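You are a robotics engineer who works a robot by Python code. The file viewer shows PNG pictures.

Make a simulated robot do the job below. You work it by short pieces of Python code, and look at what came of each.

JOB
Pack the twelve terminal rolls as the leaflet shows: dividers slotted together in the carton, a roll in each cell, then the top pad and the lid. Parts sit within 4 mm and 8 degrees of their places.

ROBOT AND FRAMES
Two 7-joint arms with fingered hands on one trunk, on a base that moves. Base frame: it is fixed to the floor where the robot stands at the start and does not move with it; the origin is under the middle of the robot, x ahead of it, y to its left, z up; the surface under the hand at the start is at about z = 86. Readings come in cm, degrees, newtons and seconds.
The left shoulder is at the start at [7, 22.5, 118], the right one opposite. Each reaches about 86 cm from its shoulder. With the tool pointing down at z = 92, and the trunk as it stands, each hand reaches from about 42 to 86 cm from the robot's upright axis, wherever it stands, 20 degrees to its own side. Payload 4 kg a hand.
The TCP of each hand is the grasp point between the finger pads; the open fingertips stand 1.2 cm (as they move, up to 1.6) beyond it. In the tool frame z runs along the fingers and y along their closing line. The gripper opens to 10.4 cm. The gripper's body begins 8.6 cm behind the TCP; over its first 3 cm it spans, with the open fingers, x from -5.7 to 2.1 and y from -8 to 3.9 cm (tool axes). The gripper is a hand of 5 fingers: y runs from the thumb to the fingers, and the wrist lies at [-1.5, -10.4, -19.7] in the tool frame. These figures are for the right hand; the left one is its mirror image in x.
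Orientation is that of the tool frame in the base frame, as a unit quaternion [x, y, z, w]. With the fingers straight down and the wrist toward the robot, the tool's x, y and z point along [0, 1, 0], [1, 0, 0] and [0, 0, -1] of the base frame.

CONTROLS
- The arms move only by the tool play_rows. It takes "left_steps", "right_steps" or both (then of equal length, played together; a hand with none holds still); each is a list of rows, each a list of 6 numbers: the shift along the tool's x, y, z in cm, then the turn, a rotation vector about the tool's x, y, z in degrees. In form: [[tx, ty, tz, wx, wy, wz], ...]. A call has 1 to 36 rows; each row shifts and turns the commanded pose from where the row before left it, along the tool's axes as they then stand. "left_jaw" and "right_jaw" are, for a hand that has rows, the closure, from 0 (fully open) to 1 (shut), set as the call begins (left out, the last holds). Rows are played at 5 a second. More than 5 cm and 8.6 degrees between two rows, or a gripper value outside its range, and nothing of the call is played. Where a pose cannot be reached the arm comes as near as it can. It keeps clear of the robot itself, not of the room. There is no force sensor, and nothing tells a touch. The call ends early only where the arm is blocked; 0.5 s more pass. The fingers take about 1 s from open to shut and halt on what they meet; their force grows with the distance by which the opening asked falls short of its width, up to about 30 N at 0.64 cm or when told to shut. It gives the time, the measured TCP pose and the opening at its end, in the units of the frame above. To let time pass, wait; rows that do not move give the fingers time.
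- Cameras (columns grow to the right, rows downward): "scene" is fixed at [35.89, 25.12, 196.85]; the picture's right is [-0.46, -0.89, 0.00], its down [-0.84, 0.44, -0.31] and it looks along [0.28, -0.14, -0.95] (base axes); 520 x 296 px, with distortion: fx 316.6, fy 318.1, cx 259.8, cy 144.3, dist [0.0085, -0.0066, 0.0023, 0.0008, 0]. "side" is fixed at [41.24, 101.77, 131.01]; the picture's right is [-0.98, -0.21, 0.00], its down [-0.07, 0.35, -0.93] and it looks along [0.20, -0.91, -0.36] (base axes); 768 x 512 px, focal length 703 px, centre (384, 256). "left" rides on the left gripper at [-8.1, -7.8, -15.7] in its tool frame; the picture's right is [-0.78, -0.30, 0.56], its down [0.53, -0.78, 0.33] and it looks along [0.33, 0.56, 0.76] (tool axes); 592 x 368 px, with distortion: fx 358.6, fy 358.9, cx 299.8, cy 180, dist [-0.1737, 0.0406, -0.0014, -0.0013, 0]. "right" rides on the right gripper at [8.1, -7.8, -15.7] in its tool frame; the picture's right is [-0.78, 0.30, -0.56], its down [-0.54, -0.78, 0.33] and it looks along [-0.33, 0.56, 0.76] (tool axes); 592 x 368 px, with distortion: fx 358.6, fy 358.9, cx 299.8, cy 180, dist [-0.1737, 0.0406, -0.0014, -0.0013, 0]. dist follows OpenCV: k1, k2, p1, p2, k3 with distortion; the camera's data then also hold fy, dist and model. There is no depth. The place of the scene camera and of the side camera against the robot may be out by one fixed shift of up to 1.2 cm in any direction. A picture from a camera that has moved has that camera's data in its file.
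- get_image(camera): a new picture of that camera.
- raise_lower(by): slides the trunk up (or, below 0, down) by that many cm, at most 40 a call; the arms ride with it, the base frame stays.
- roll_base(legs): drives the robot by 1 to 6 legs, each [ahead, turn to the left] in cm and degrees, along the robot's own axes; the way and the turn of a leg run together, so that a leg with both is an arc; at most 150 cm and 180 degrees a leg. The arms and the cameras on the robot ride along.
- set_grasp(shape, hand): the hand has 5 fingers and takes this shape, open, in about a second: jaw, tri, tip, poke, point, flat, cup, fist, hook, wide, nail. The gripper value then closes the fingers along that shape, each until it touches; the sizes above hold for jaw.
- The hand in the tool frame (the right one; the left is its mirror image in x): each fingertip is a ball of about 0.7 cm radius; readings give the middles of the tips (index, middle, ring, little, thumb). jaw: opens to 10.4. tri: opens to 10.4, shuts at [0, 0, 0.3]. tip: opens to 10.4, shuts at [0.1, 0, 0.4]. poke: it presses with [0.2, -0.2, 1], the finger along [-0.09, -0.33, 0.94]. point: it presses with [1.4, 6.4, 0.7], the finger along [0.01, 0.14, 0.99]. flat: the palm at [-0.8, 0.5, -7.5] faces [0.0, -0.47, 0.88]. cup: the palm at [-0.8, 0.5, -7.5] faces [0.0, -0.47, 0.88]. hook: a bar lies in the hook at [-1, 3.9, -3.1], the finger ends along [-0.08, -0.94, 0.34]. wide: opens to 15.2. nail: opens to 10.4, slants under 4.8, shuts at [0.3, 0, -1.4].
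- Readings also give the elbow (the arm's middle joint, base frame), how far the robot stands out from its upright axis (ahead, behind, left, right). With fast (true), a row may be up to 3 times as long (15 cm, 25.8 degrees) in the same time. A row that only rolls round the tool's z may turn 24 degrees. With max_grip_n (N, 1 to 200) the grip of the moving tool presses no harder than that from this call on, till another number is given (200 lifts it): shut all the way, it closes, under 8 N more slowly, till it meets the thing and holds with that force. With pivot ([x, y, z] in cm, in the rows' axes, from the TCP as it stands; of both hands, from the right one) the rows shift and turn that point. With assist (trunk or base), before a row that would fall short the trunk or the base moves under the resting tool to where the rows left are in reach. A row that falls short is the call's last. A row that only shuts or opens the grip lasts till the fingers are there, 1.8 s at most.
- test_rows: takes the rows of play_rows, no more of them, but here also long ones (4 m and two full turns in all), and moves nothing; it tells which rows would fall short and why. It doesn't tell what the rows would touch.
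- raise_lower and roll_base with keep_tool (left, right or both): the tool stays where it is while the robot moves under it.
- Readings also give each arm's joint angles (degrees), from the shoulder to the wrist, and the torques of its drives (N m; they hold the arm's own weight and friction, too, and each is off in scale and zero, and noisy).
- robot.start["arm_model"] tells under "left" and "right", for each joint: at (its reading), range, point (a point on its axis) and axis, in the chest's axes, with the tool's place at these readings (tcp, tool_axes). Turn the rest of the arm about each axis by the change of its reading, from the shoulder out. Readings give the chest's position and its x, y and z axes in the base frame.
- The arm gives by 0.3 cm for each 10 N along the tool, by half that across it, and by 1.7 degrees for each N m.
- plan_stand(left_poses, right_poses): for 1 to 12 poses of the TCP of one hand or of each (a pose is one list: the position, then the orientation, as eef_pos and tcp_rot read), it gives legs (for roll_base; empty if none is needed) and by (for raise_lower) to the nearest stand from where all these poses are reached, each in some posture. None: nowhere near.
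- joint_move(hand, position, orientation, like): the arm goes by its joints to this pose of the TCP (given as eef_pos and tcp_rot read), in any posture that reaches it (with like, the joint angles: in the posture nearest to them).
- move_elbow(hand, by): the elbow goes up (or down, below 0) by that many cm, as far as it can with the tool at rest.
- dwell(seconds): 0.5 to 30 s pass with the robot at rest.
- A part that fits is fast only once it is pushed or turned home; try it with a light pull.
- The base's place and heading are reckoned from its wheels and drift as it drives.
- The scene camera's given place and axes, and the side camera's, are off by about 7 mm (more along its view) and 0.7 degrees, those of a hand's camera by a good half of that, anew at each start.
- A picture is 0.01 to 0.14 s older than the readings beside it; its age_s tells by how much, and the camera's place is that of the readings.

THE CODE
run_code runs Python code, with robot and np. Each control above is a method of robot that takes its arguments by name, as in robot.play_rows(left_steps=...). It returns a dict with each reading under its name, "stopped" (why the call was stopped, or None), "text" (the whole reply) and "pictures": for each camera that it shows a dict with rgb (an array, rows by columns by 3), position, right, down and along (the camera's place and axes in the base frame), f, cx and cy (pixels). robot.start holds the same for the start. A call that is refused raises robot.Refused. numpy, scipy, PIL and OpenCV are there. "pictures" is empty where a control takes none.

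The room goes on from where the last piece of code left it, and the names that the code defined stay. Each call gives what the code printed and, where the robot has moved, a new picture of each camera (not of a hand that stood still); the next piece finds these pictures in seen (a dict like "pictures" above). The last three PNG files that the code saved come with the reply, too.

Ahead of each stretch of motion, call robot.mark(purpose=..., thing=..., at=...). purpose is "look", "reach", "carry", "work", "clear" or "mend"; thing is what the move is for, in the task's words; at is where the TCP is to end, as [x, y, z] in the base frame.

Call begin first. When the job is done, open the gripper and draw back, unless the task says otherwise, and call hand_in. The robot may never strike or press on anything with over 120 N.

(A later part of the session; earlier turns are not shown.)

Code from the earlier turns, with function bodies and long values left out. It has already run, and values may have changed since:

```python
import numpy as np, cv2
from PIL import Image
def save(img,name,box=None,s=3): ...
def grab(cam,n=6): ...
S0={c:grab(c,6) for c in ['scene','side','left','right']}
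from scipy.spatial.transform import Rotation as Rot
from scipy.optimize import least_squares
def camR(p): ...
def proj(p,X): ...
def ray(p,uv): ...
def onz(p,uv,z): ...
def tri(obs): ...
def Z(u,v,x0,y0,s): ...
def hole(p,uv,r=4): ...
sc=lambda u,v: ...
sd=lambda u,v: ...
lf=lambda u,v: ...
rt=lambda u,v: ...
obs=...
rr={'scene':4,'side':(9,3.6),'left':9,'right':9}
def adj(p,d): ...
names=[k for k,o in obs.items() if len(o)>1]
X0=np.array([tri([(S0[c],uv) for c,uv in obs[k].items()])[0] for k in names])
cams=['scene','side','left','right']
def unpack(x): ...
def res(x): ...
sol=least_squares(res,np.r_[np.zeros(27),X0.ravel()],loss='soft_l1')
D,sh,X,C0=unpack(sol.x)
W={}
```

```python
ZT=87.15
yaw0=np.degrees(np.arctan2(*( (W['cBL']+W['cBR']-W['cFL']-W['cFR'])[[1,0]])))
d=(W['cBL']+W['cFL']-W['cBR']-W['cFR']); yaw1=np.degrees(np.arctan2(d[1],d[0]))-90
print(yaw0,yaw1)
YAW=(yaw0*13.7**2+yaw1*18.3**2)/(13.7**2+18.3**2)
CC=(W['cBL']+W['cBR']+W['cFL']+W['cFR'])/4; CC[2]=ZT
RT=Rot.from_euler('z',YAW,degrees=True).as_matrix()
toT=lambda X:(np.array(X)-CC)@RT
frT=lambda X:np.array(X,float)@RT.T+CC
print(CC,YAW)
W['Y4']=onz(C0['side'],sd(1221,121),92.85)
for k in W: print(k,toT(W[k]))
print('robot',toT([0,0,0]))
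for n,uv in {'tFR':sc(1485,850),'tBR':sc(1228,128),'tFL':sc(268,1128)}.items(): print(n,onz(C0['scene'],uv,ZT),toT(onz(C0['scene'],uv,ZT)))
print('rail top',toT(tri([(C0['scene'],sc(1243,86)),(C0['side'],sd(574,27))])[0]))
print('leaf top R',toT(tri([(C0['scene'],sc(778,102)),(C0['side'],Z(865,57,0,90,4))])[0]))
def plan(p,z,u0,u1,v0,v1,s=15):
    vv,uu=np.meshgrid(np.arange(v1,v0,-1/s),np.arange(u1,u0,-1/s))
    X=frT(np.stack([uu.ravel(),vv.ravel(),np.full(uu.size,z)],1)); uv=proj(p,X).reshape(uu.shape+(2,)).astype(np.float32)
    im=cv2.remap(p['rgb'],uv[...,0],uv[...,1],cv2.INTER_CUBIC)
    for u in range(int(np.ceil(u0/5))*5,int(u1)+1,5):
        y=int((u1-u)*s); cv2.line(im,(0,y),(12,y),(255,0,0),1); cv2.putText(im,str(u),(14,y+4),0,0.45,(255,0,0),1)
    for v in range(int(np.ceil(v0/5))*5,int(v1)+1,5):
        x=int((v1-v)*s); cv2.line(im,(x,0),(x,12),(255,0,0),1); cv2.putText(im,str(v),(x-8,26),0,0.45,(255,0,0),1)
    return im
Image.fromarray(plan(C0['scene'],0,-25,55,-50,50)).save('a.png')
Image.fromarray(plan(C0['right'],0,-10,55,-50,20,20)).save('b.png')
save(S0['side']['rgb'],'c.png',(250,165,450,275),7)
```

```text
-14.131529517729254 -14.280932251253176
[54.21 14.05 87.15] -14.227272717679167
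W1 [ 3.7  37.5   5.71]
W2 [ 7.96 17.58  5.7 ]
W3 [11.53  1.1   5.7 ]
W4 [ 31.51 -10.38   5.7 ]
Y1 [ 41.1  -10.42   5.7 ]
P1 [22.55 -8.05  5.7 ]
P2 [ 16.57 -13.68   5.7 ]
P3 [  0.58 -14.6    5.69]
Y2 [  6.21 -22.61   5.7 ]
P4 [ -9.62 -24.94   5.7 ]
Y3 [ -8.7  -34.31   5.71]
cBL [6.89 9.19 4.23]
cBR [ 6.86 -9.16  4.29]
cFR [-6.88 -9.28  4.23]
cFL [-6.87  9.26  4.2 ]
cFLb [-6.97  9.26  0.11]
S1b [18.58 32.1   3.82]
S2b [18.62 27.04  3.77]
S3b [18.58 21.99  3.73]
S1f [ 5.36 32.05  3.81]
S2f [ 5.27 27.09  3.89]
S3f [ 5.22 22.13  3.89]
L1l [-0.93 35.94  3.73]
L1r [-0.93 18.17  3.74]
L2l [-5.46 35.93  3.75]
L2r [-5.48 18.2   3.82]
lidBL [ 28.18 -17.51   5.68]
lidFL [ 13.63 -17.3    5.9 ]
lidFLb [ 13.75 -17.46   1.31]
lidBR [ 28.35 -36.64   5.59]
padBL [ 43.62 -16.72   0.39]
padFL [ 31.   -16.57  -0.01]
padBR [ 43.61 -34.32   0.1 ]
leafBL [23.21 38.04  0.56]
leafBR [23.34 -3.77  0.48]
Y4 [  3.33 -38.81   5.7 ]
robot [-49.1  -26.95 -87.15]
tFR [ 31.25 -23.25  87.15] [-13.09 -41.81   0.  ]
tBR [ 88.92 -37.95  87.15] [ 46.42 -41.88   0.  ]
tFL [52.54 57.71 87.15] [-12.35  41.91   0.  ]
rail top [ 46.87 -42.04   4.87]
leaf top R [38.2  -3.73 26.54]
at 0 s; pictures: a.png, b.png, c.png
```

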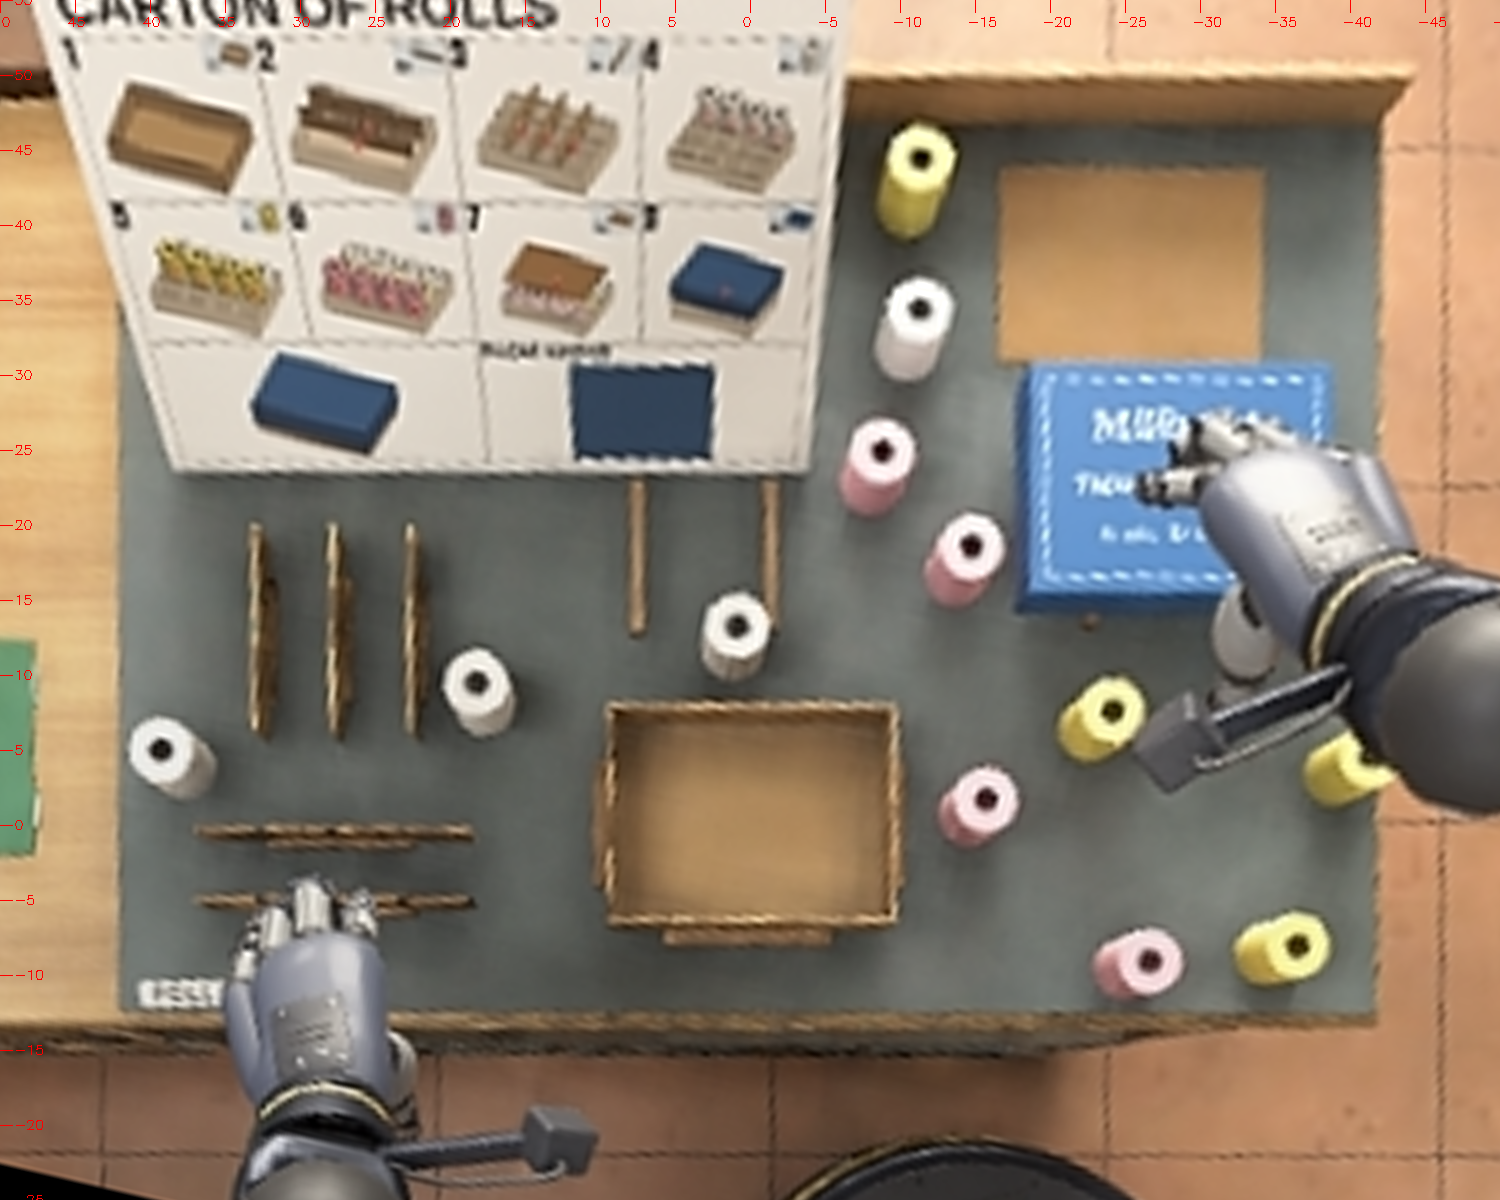

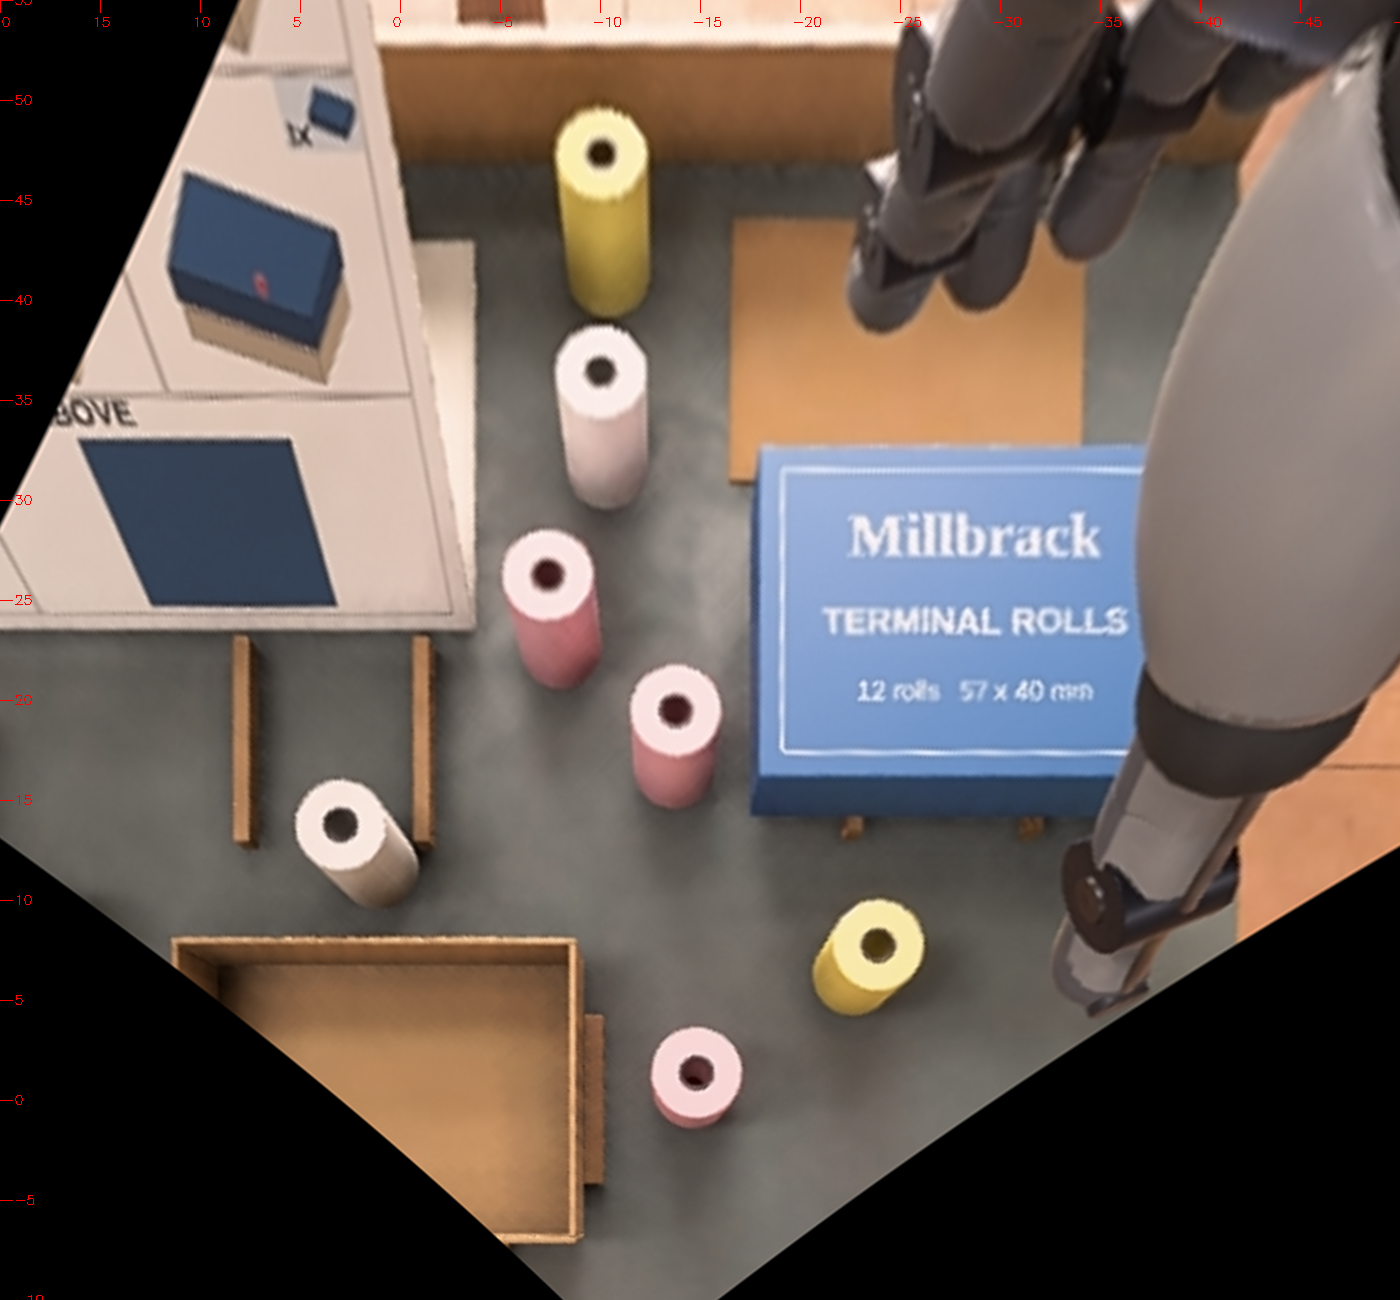

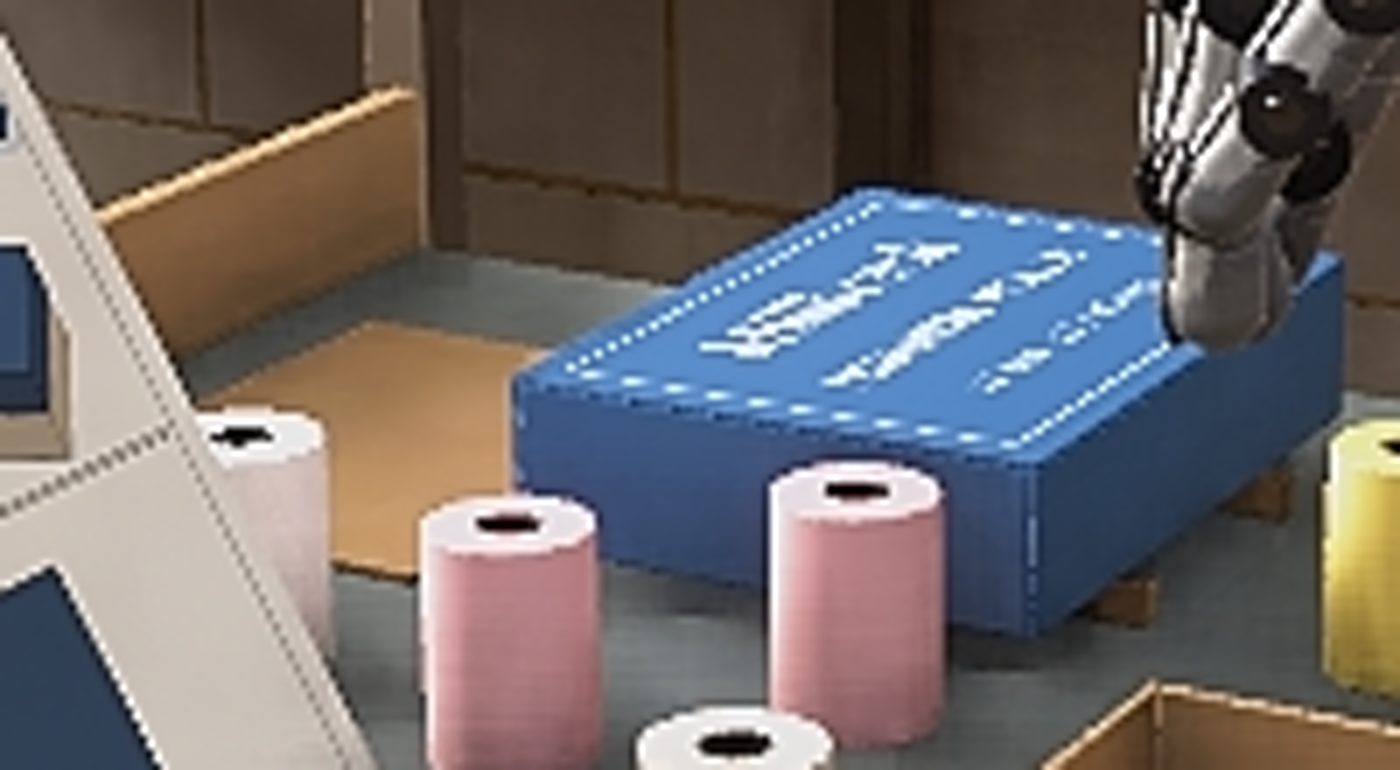

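```python
AM=robot.start['arm_model']
R_DOWN=np.array([[0,1,0],[1,0,0],[0,0,-1.]])
def Rtool(yaw,lean=0,tilt=0):
    # tool axes in TABLE frame; yaw ccw about up; lean about tool y, tilt about tool x
    return Rot.from_euler('z',yaw,degrees=True).as_matrix()@R_DOWN@Rot.from_euler('y',lean,degrees=True).as_matrix()@Rot.from_euler('x',tilt,degrees=True).as_matrix()
def fk(h,q):
    m=AM[h]; R=np.eye(3); t=np.zeros(3); pts=[]
    for i in range(7):
        a=np.array(m['axis'][i]);a/=np.linalg.norm(a); p=np.array(m['point'][i])
        pts.append(R@p+t)
        Ri=Rot.from_rotvec(a*np.radians(q[i]-m['at'][i])).as_matrix()
        t=t+R@(p-Ri@p); R=R@Ri
    return R@np.array(m['tcp'])+t, R@np.array(m['tool_axes']).T, np.array(pts)
for h in ['left','right']:
    p,R,pts=fk(h,AM[h]['at']); print(h,[np.linalg.norm(pts[i+1]-pts[i]).round(1) for i in range(6)], (pts[5]-p)@R, np.linalg.norm(pts[3]-pts[1]),np.linalg.norm(pts[5]-pts[3]))
    q=np.array(AM[h]['at']); 
    for e in (2,20,40,144):
        q[3]=e; pp=fk(h,q)[2]; print(e,np.linalg.norm(pp[5]-pp[1]))
def pose(u,v,z,yaw,lean=0,tilt=0):
    return list(frT([u,v,z]))+list(Rot.from_matrix(RT@Rtool(yaw,lean,tilt)).as_quat())
Lp=[pose(-5.5,27,3,0),pose(-2.25,0,3,0),pose(12,32,3,-90),pose(0,-4.5,3,-90),pose(3.7,37.5,5,-45),pose(11.5,1.1,5,-45)]
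Rp=[pose(41.1,-10.4,5,45),pose(-9.6,-24.9,5,45),pose(-8.7,-34.3,5,45),pose(-4.5,6.75,5,45),pose(37.3,-44,0,0),pose(0,0,5,0)]
for a in [dict(left_poses=Lp),dict(right_poses=Rp),dict(left_poses=Lp,right_poses=Rp)]:
    try:
        r=robot.plan_stand(**a); print(r['text'] if 'text' in r else r)
    except Exception as e: print(e)
```

```text
left [np.float64(7.0), np.float64(9.9), np.float64(23.2), np.float64(10.1), np.float64(21.1), np.float64(5.5)] [  1.5  -10.44 -19.73] 33.06040834593547 31.063233894750883
2 64.05836735390804
20 63.722750458165436
40 61.513096514841116
144 23.664647621777284
right [np.float64(7.0), np.float64(9.9), np.float64(23.2), np.float64(10.1), np.float64(21.1), np.float64(5.5)] [ -1.49 -10.44 -19.72] 33.06335131229138 31.066565629306375
2 64.06504647129925
20 63.72796663736287
40 61.51653744223679
144 23.658468524775788
legs: [[0.0, 63.4], [33.54, 0.0], [0.0, -63.4]]
by: 0.0
legs: [[0.0, 45.0], [10.61, 0.0], [0.0, 15.0]]
by: -30.0
legs: None
by: None
at 0 s; pictures: scene, side
```

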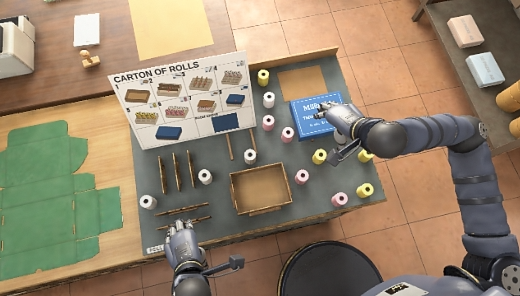

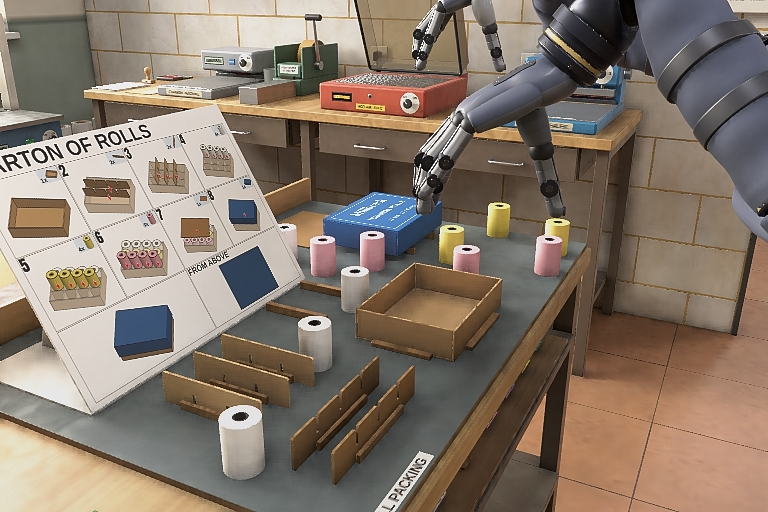

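```python
im=cv2.resize(S0['scene']['rgb'],None,fx=3,fy=3,interpolation=cv2.INTER_CUBIC)
def drawpoly(im,p,X,s,col=(255,0,0),x0=0,y0=0,closed=False):
    uv=(proj(p,X)-[x0,y0]+0.5)*s-0.5
    cv2.polylines(im,[np.round(uv*16).astype(np.int32)],closed,col,1,cv2.LINE_AA,4)
a=np.linspace(0,2*np.pi,80)
for z,col in((25,(255,0,0)),(35,(0,255,0))):
    drawpoly(im,C0['scene'],np.c_[27*np.cos(a),27*np.sin(a),np.full(80,z)],3,col)
for z in (0,-30,-60,-87): drawpoly(im,C0['scene'],frT([[-12.7,v,z] for v in np.linspace(-42,42,20)]),3,(0,0,255))
Image.fromarray(im).save('a.png')
im=cv2.resize(S0['side']['rgb'],None,fx=2,fy=2,interpolation=cv2.INTER_CUBIC)
for z in (0,-30,-60,-87): drawpoly(im,C0['side'],frT([[-12.7,v,z] for v in np.linspace(-42,20,20)]),2,(0,0,255))
drawpoly(im,C0['side'],frT([[-12.7,-42,z] for z in (0,-87)]),2,(0,0,255))
Image.fromarray(im).save('b.png')
def drive(c,h,legs):
    c=np.array(c,float)
    for a,t in legs:
        for i in range(100):
            hh=np.radians(h+t/200); c+=a/100*np.array([np.cos(hh),np.sin(hh)]); h+=t/100
    return c,h
c0=toT([0,0,0])[:2]
f=lambda x:drive(c0,-YAW,[[2,x[0]],[x[1],0],[2,-x[0]+YAW-2]])[0]-[-43.2,-11]
s=least_squares(f,[55,14]).x; LEGS=[[2,round(s[0],1)],[round(s[1],1),0],[2,round(-s[0]+YAW-2,1)]]; print(LEGS,drive(c0,-YAW,LEGS))
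```

```text
[[2, np.float64(62.8)], [np.float64(13.8), 0], [2, np.float64(-79.0)]] (array([-43.2 , -11.02]), np.float64(-1.9727272823208724))
at 0 s; pictures: a.png, b.png
```

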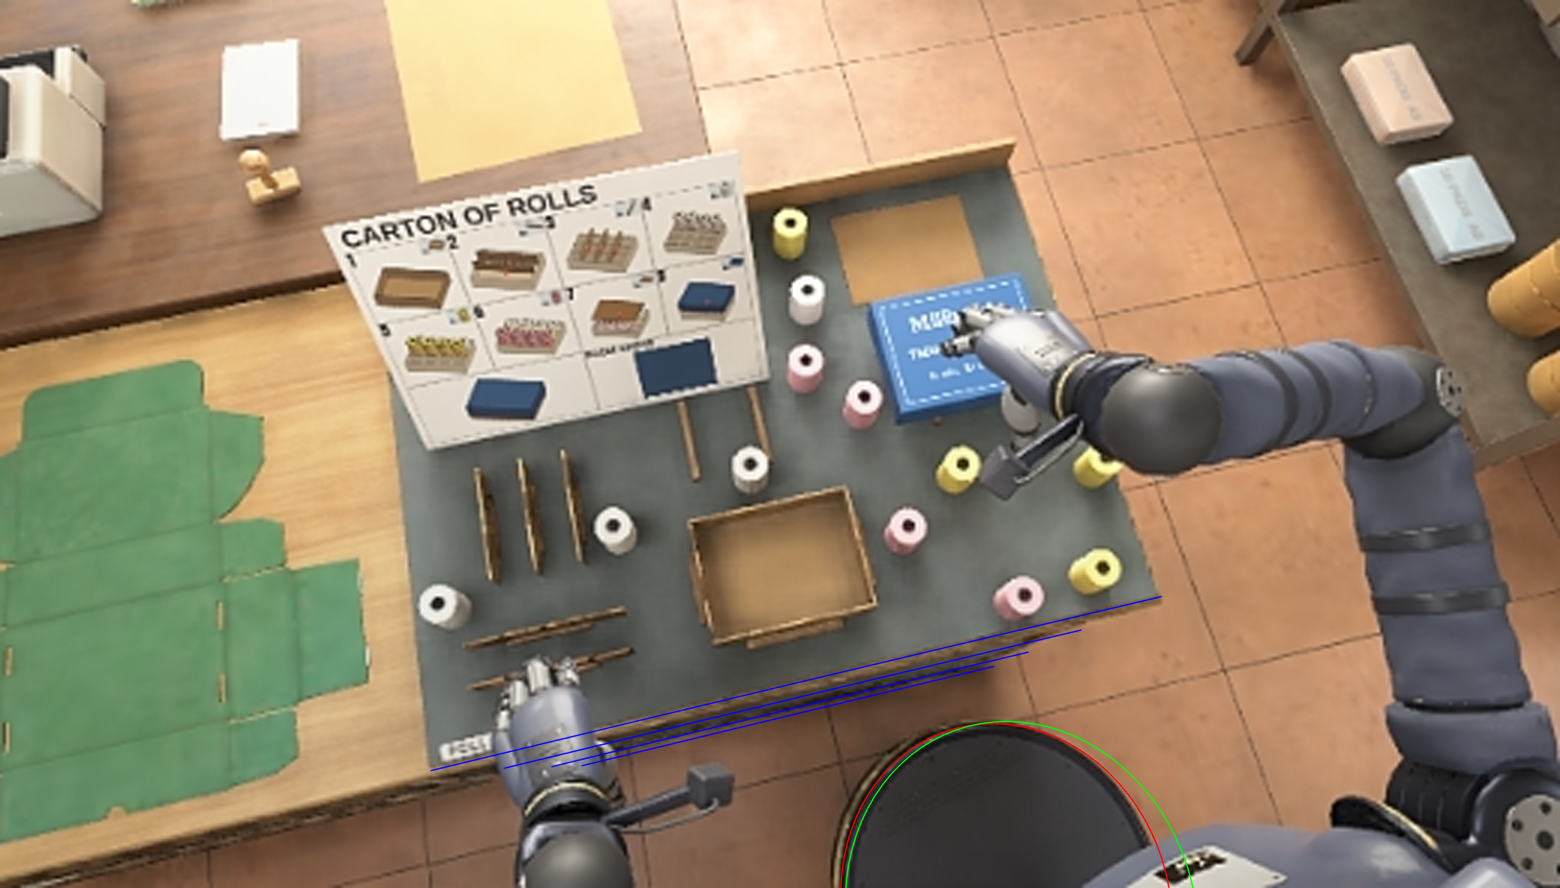

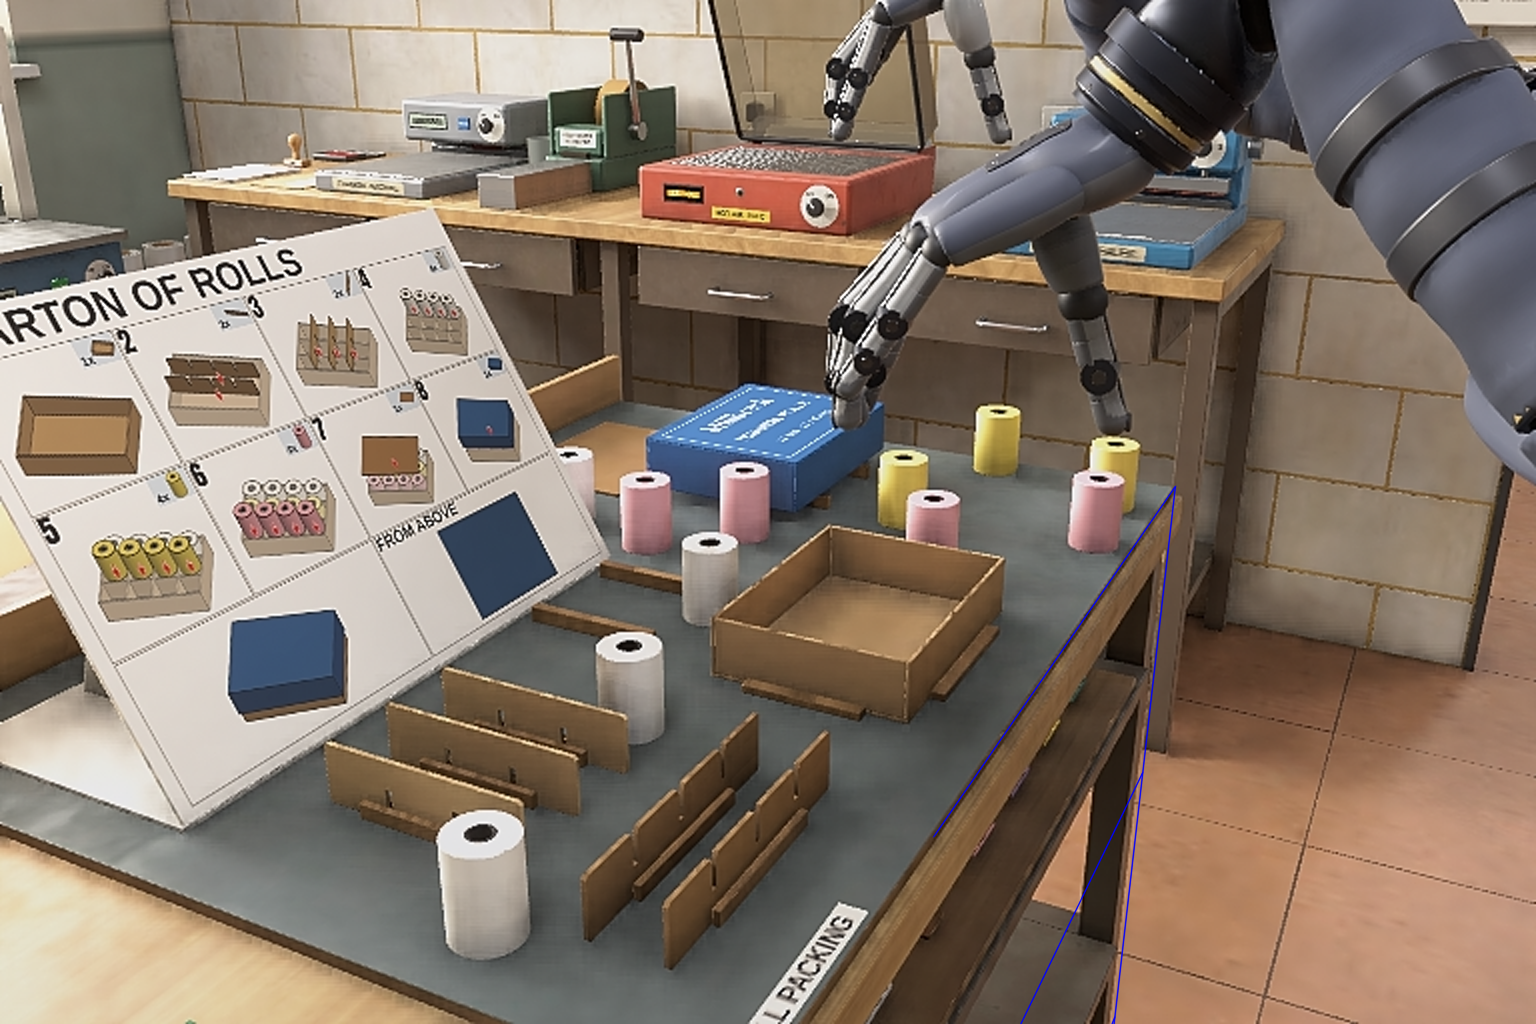

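```python
LOG=[]
def show(r,keys=None):
    for k in ['stopped','t','left_eef_pos','left_tcp_rot','left_gripper_width','left_fingertips','left_joint angles','right_eef_pos','right_tcp_rot','right_gripper_width','right_fingertips','right_joint angles','robot x, y, heading','chest position']:
        if k in r and (keys is None or k.startswith(keys) or k in('stopped','t')): print(k,r[k])
robot.mark(purpose='reach',thing='long divider (step in front of the carton)',at=[float(x) for x in frT([-1,27,24]).round(1)])
r=robot.roll_base(legs=[[float(a),float(b)] for a,b in LEGS]); LAST=r
print(r['text'])
```

```text
t: 7.7
left_eef_pos: [63.58, 36.77, 111.41]
left_tcp_rot: [0.803, 0.596, 0.0, 0.0]
left_gripper_width: 10.37
left_shape: jaw
left_fingertips: [[-0.6, 5.89, 0.34], [1.17, 5.95, 0.45], [2.82, 5.99, 0.05], [4.32, 5.69, -1.9], [0.05, -5.87, 0.2]]
left_joint angles: [42.9, 69.9, -6.1, 121.3, 72.9, -100.4, 31.9]
left_joint torques: [7.47, 11.99, 3.91, -0.97, -0.37, 0.44, 0.06]
left_elbow: [40.34, 60.29, 111.06]
right_eef_pos: [59.3, -6.73, 119.61]
right_tcp_rot: [0.802, 0.597, 0.001, 0.0]
right_gripper_width: 10.41
right_shape: jaw
right_fingertips: [[0.6, 5.83, 0.32], [-1.0, 5.86, 0.45], [-2.8, 5.89, 0.01], [-4.28, 5.69, -1.85], [0.02, -5.83, 0.19]]
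right_joint angles: [99.2, 22.3, -62.3, 98.4, -114.2, 108.3, -114.2]
right_joint torques: [15.26, 0.25, 5.75, -0.98, -0.73, -0.22, -0.07]
right_elbow: [35.87, -28.62, 123.98]
trunk travel left (down, up): [-67.5, 26.5]
robot x, y, heading: [9.06, 14.07, -16.7]
stands out: [61.4, 27.0, 61.3, 40.7]
chest position: [9.53, 14.02, 117.94]
chest axes: [[0.9576, -0.2881, -0.0002], [0.2881, 0.9576, -0.0004], [0.0003, 0.0003, 1.0]]
at 8 s; pictures: scene, right, left, side
```

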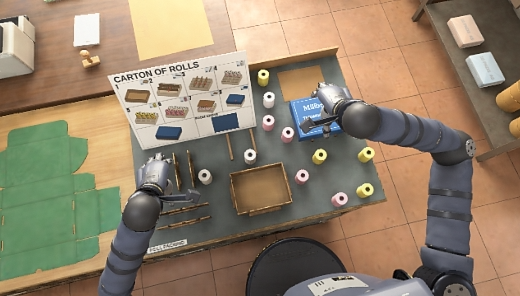

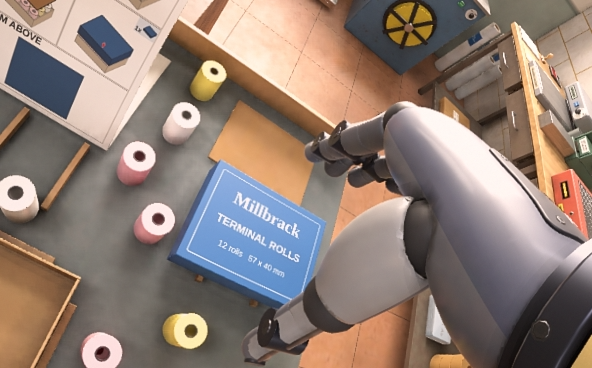

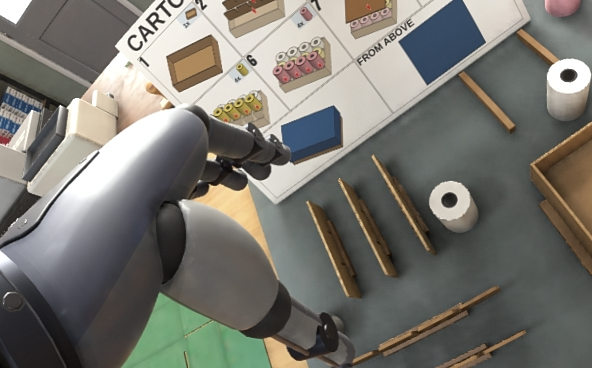

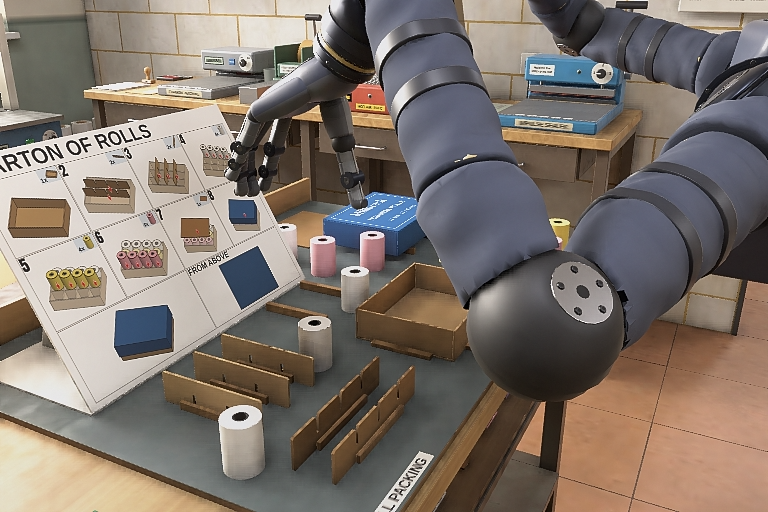

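```python
S1={c:grab(c,6) for c in ['left','right','scene']}
def mount(p,d):
    q=dict(p); R=camR(p); R2=R@Rot.from_rotvec(np.radians(d[3:6])).as_matrix()
    q['position']=p['position']+R@d[:3]; q['right'],q['down'],q['along']=R2.T; return q
MO={}
for i,c in ((2,'left'),(3,'right')):
    R=camR(S0[c]); MO[c]=np.r_[R.T@D[i,:3],R.T@D[i,3:]]
def zoom(p,box,s,pts=None,polys=None):
    x0,y0,x1,y1=box; im=cv2.resize(p['rgb'][y0:y1,x0:x1],None,fx=s,fy=s,interpolation=cv2.INTER_CUBIC)
    for k,X in (pts or {}).items():
        uv=(proj(p,X)[0]-[x0,y0]+0.5)*s-0.5
        if ((X-p['position'])@p['along'])>0 and 0<uv[0]<im.shape[1] and 0<uv[1]<im.shape[0]:
            cv2.drawMarker(im,tuple(np.round(uv).astype(int)),(255,0,0),0,9,1); cv2.putText(im,k,tuple(np.round(uv+6).astype(int)),0,0.4,(255,0,0),1)
    for X in (polys or []): drawpoly(im,p,X,s,(255,0,0),x0,y0)
    return im
def out(im,n): Image.fromarray(im).save(n)
out(zoom(mount(S1['left'],MO['left']),(230,0,592,368),4,W),'a.png')
out(zoom(mount(S1['right'],MO['right']),(0,30,360,368),4,W),'b.png')
```

```text
at 8 s; pictures: a.png, b.png
```

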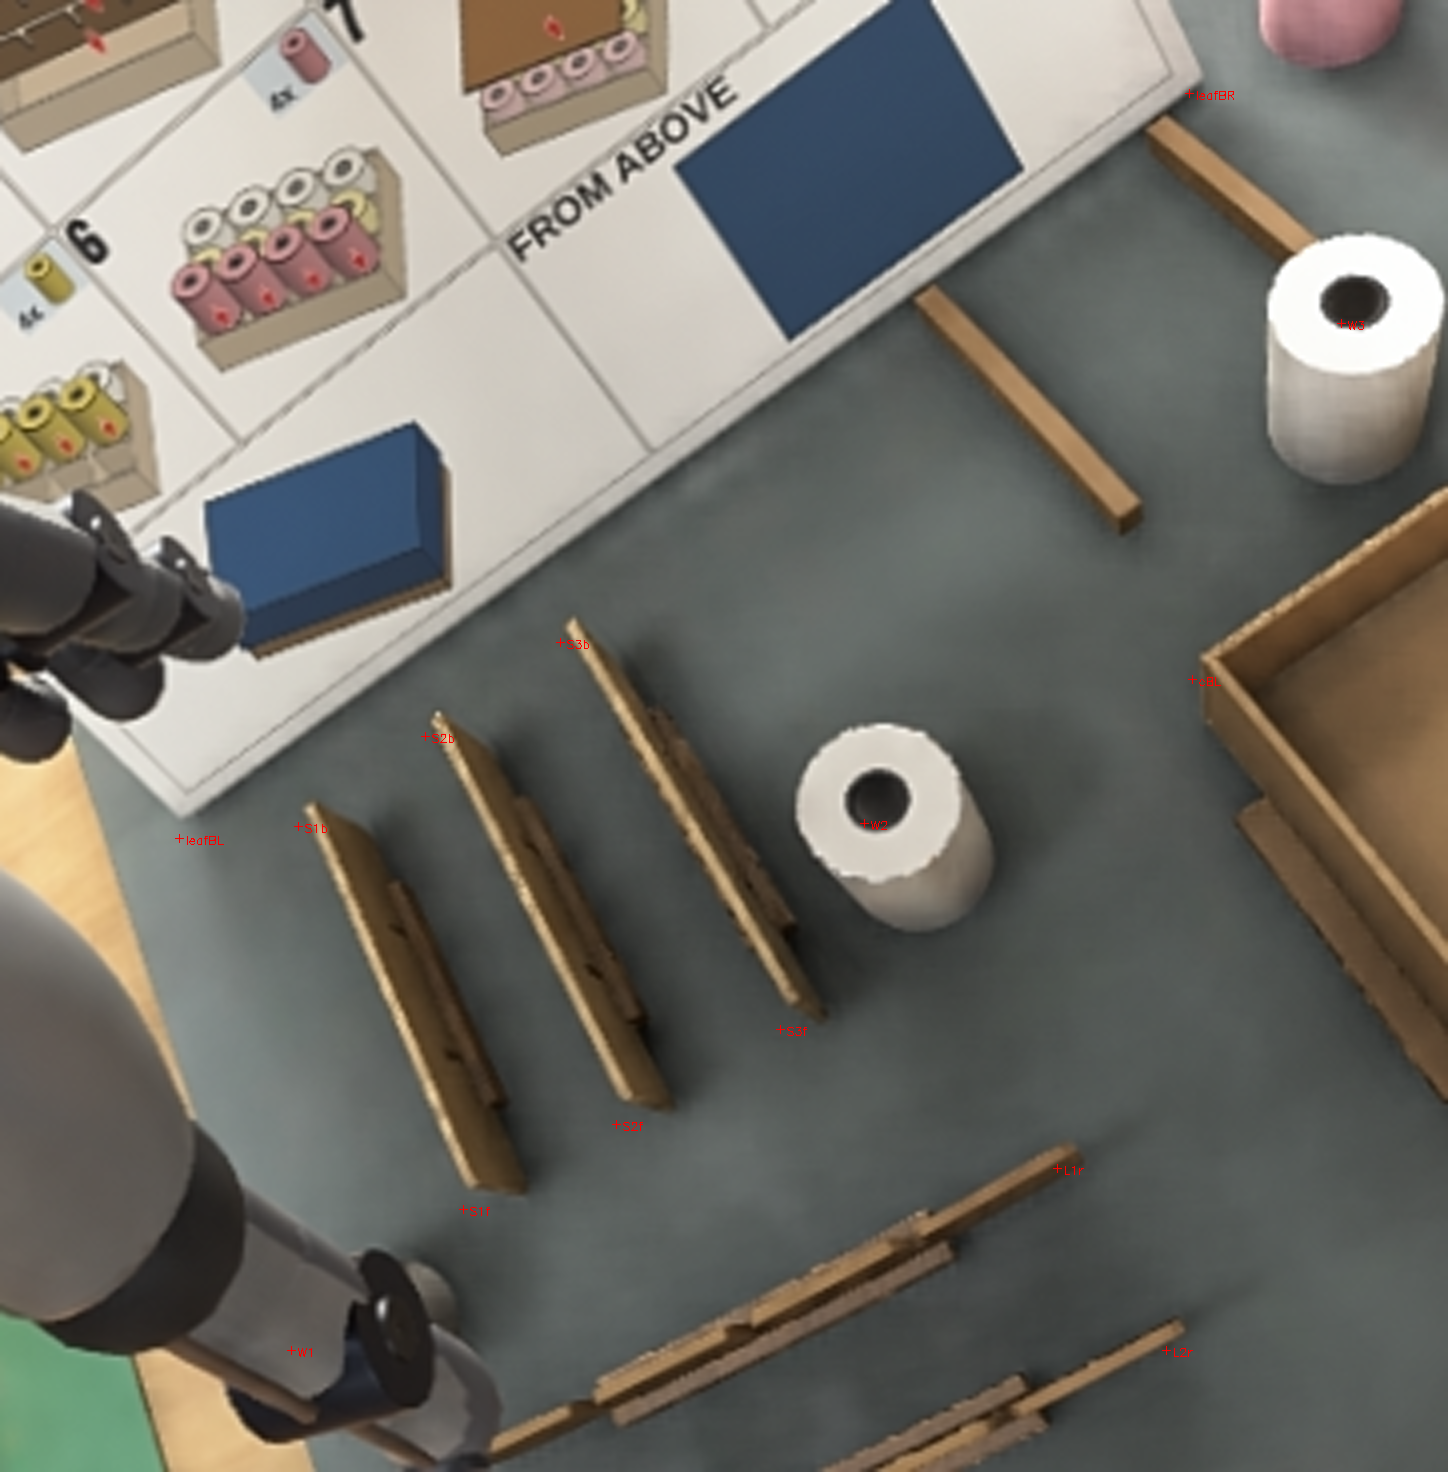

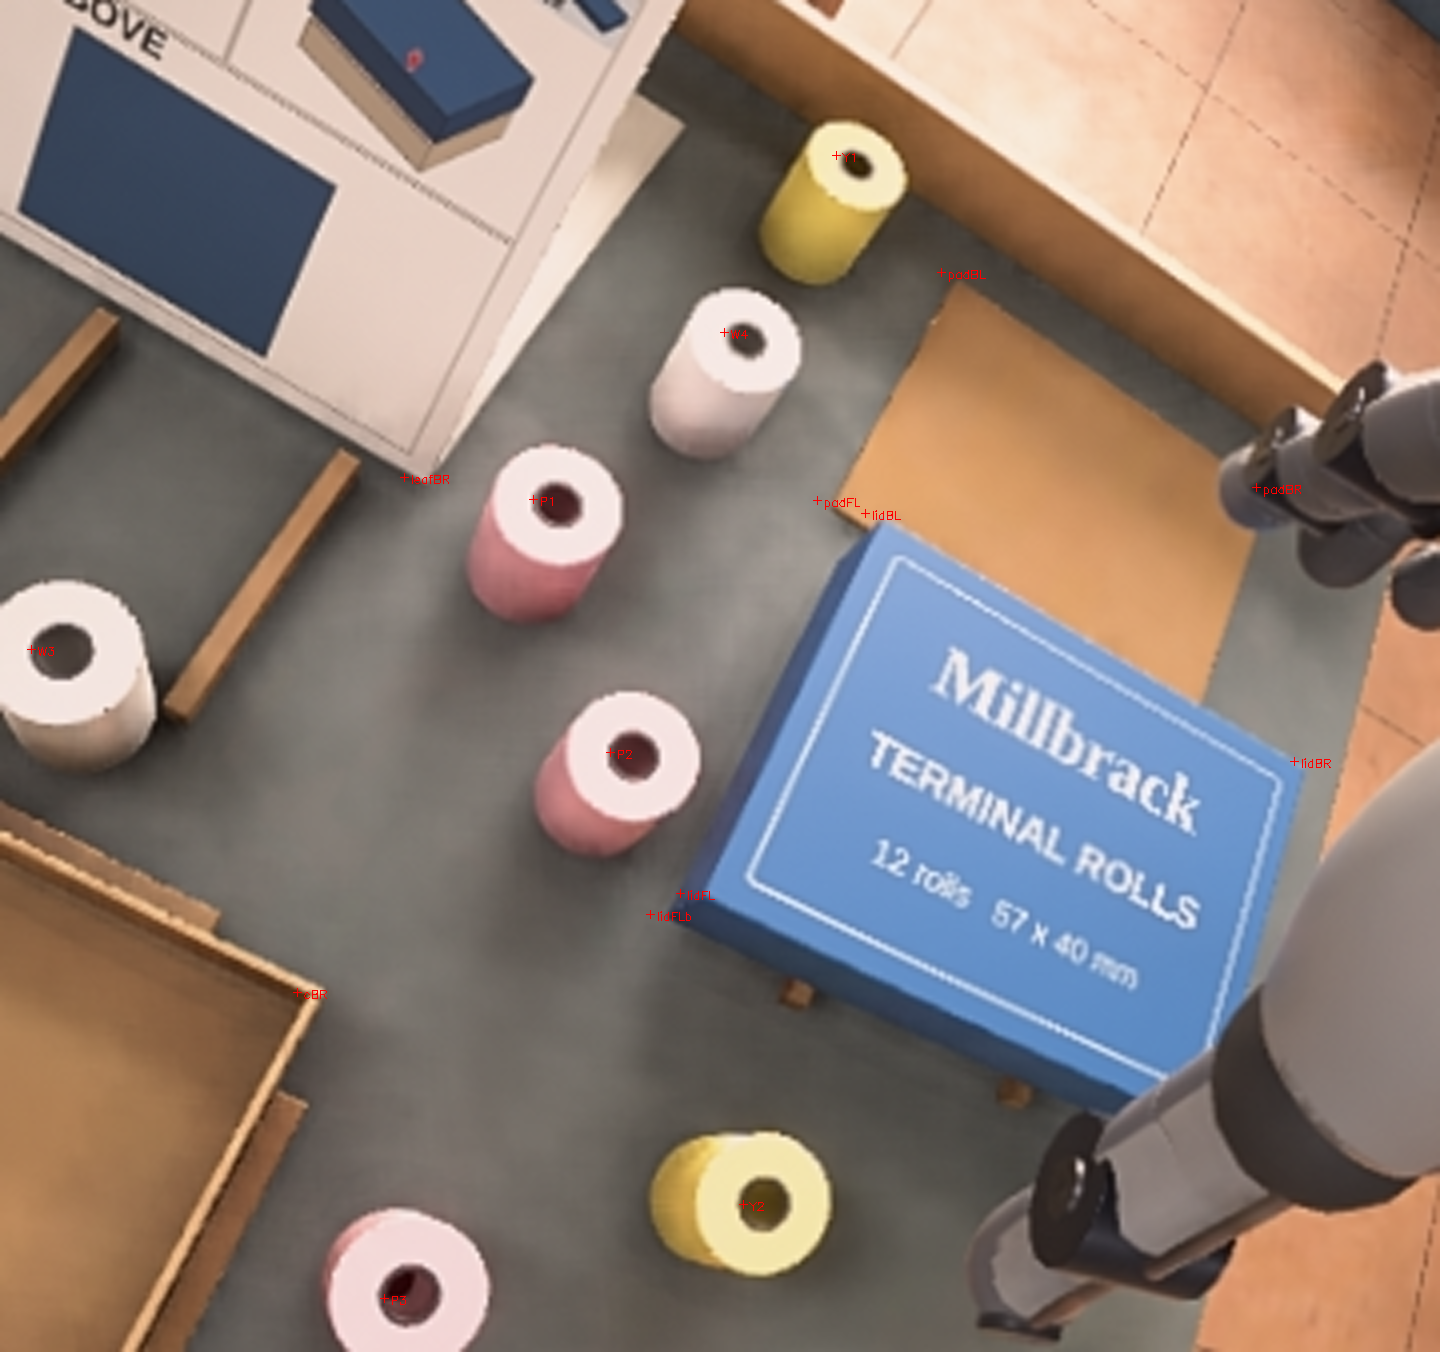

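```python
VIEWS=[dict(cam=c,pic=S0[c],stand=0,obs={k:o[c] for k,o in obs.items() if c in o}) for c in cams]
l1=lambda u,v:Z(u,v,230,0,4); r1=lambda u,v:Z(u,v,0,30,4)
ol={'W2':hole(S1['left'],l1(877,800),12),'W3':hole(S1['left'],l1(1354,301),12),'cBL':l1(1202,658),'S1b':l1(310,802),'S2b':l1(437,712),'S3b':l1(572,619),'L1r':l1(1073,1148),'L2r':l1(1183,1325),'leafBL':l1(187,816),'leafBR':l1(1202,76)}
orr={'Y1':hole(S1['right'],r1(857,165),6.5),'W4':hole(S1['right'],r1(747,340),8),'P1':hole(S1['right'],r1(558,504),9),'P2':hole(S1['right'],r1(633,755),10),'W3':hole(S1['right'],r1(62,651),11),'Y2':hole(S1['right'],r1(764,1203),10),'P3':hole(S1['right'],r1(409,1294),11),
 'cBR':r1(323,992),'lidBL':r1(884,519),'lidBR':r1(1306,769),'lidFL':r1(703,893),'lidFLb':r1(669,914),'padBL':r1(960,280),'padFL':r1(835,507),'leafBR':r1(428,479)}
VIEWS+=[dict(cam='left',pic=S1['left'],stand=1,obs=ol),dict(cam='right',pic=S1['right'],stand=1,obs=orr)]
VIEWS[0]['obs']['Y4']=hole(S1['scene'],proj(C0['scene'],W['Y4'])[0],3.5)
PIV=np.array([54.,14,0])
def standT(s):
    R=Rot.from_euler('z',s[2],degrees=True).as_matrix(); return R,PIV-R@PIV+np.array([s[0],s[1],0])
def moved(p,R,t):
    q=dict(p); q['position']=R@p['position']+t
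    for k in('right','down','along'): q[k]=R@p[k]
    return q
CAL=dict(fix=np.r_[D[:2].ravel(),sh],MO={k:v.copy() for k,v in MO.items()},ST={0:np.zeros(3),1:np.zeros(3)})
def wcam(cam,pic,stand,cal=None,nz=None):
    cal=cal or CAL
    if cam in('scene','side'):
        i=0 if cam=='scene' else 1; d=cal['fix'][6*i:6*i+6].copy(); d[:3]+=cal['fix'][12:15]; return adj(pic,d)
    q=mount(pic,cal['MO'][cam]+(0 if nz is None else nz)); return moved(q,*standT(cal['ST'][stand]))
def BA(verbose=True):
    global CAL
    cnt={}
    for v in VIEWS:
        for k in v['obs']: cnt[k]=cnt.get(k,0)+1
    nm=[k for k in cnt if cnt[k]>1]; idx={k:i for i,k in enumerate(nm)}
    sts=sorted(set(v['stand'] for v in VIEWS)-{0}); hv=[i for i,v in enumerate(VIEWS) if v['cam'] in('left','right')]
    for k in nm:
        if k not in W: W[k]=tri([(wcam(v['cam'],v['pic'],v['stand']),v['obs'][k]) for v in VIEWS if k in v['obs']])[0]
    x0=np.r_[CAL['fix'],CAL['MO']['left'],CAL['MO']['right'],np.concatenate([CAL['ST'][s] for s in sts]),np.concatenate([VIEWS[i].get('nz',np.zeros(6)) for i in hv]),np.concatenate([W[k] for k in nm])]
    n1=27+3*len(sts); n2=n1+6*len(hv)
    def un(x):
        cal=dict(fix=x[:15],MO={'left':x[15:21],'right':x[21:27]},ST={**CAL['ST'],**{s:x[27+3*j:30+3*j] for j,s in enumerate(sts)}})
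        return cal,dict(zip(hv,x[n1:n2].reshape(-1,6))),x[n2:].reshape(-1,3)
    pre=[]
    for v in VIEWS:
        ks=[k for k in v['obs'] if k in idx]; pre.append((ks,[idx[k] for k in ks],np.array([v['obs'][k] for k in ks]),np.array([0.25 if k[0] in 'WYP' else 0.6 for k in ks])[:,None]))
    rolls=[idx[k] for k in nm if k[0] in 'WYP']
    def res(x):
        cal,nz,X=un(x); r=[]
        for i,v in enumerate(VIEWS):
            ks,ii,uv,s=pre[i]
            if ks: r.append(((proj(wcam(v['cam'],v['pic'],v['stand'],cal,nz.get(i)),X[ii])-uv)/s).ravel())
        r.append(x[:15]/np.array([.5]*3+[.45]*3+[.5]*3+[.45]*3+[.6]*3)); r.append(x[15:27]/0.25)
        r.append(x[27:n1]/2); r.append(x[n1:n2]/np.tile([.04]*3+[.05]*3,len(hv)))
        r.append((X[rolls,2]-X[rolls,2].mean())/0.03)
        for f in EXTRA: r.append(np.atleast_1d(f(cal,{k:X[idx[k]] for k in nm})))
        return np.concatenate(r)
    sol=least_squares(res,x0,loss='soft_l1',x_scale='jac',max_nfev=40)
    cal,nz,X=un(sol.x); CAL=cal
    for i in hv: VIEWS[i]['nz']=nz[i]
    for k in nm: W[k]=X[idx[k]].copy()
    cov=np.linalg.pinv(sol.jac.T@sol.jac); sg=np.sqrt(np.diag(cov))
    if verbose:
        print('cost',round(sol.cost,1),'n',len(sol.fun)-len(x0)); print('MO L',cal['MO']['left'],sg[15:21]); print('MO R',cal['MO']['right'],sg[21:27]); print('ST',cal['ST'])
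        print('roll top z',X[rolls,2].mean().round(3),sg[n2+3*rolls[0]+2].round(2))
        for i,v in enumerate(VIEWS):
            ks,ii,uv,s=pre[i]
            if ks:
                e=proj(wcam(v['cam'],v['pic'],v['stand'],cal,nz.get(i)),X[ii])-uv; n=np.linalg.norm(e,axis=1)
                print(i,v['cam'],'rms',np.sqrt((n**2).mean()).round(2),'worst',ks[n.argmax()],e[n.argmax()],'nz',nz.get(i,''))
EXTRA=[]
BA()
for k in W: print(k,toT(W[k]),end='; ')
```

```text
cost 23.0 n 144
MO L [ 0.07  0.12  0.15 -0.08  0.22 -0.18] [0.21 0.23 0.23 0.19 0.2  0.2 ]
MO R [ 0.12 -0.06 -0.19 -0.61 -0.03  0.44] [0.23 0.21 0.24 0.25 0.18 0.22]
ST {0: array([0., 0., 0.]), 1: array([-0.17,  0.57,  0.34])}
roll top z 92.851 0.35
0 scene rms 0.34 worst lidFL [ 0.38 -0.72] nz 
1 side rms 0.27 worst L1r [ 0.62 -0.07] nz 
2 left rms 0.45 worst L2r [0.89 0.34] nz [ 0.    0.01 -0.01 -0.01  0.01  0.  ]
3 right rms 0.17 worst lidFLb [-0.11 -0.26] nz [-0.   -0.    0.02 -0.01  0.    0.01]
4 left rms 0.34 worst L1r [-0.34 -0.53] nz [ 0.   -0.01  0.01  0.   -0.   -0.01]
5 right rms 0.2 worst lidFLb [0.17 0.41] nz [ 0.    0.   -0.03 -0.   -0.01 -0.  ]
W1 [ 3.56 37.43  5.7 ]; W2 [ 7.81 17.53  5.7 ]; W3 [11.39  1.09  5.7 ]; W4 [ 31.34 -10.39   5.7 ]; Y1 [ 40.87 -10.42   5.7 ]; P1 [22.4  -8.05  5.7 ]; P2 [ 16.43 -13.7    5.7 ]; P3 [  0.47 -14.62   5.69]; Y2 [  6.1  -22.64   5.7 ]; P4 [ -9.71 -24.96   5.7 ]; Y3 [ -8.8  -34.32   5.71]; cBL [6.75 9.2  4.24]; cBR [ 6.73 -9.18  4.3 ]; cFR [-7.02 -9.3   4.25]; cFL [-6.98  9.23  4.22]; cFLb [-7.08  9.23  0.13]; S1b [18.46 31.98  3.78]; S2b [18.49 26.94  3.74]; S3b [18.44 21.92  3.71]; S1f [ 5.24 31.95  3.79]; S2f [ 5.15 27.    3.88]; S3f [ 5.09 22.07  3.88]; L1l [-1.04 35.83  3.71]; L1r [-1.12 18.12  3.77]; L2l [-5.57 35.81  3.73]; L2r [-5.6  18.09  3.8 ]; lidBL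 [ 28.02 -17.49   5.69]; lidFL [ 13.55 -17.33   5.89]; lidFLb [ 13.64 -17.44   1.32]; lidBR [ 28.12 -36.56   5.61]; padBL [ 43.48 -16.75   0.33]; padFL [ 30.74 -16.56   0.07]; padBR [ 43.41 -34.25   0.12]; leafBL [23.21 38.02  0.43]; leafBR [23.19 -3.78  0.49]; Y4 [  3.25 -38.91   5.69];
at 8 s; pictures: none, as the robot has not moved
```

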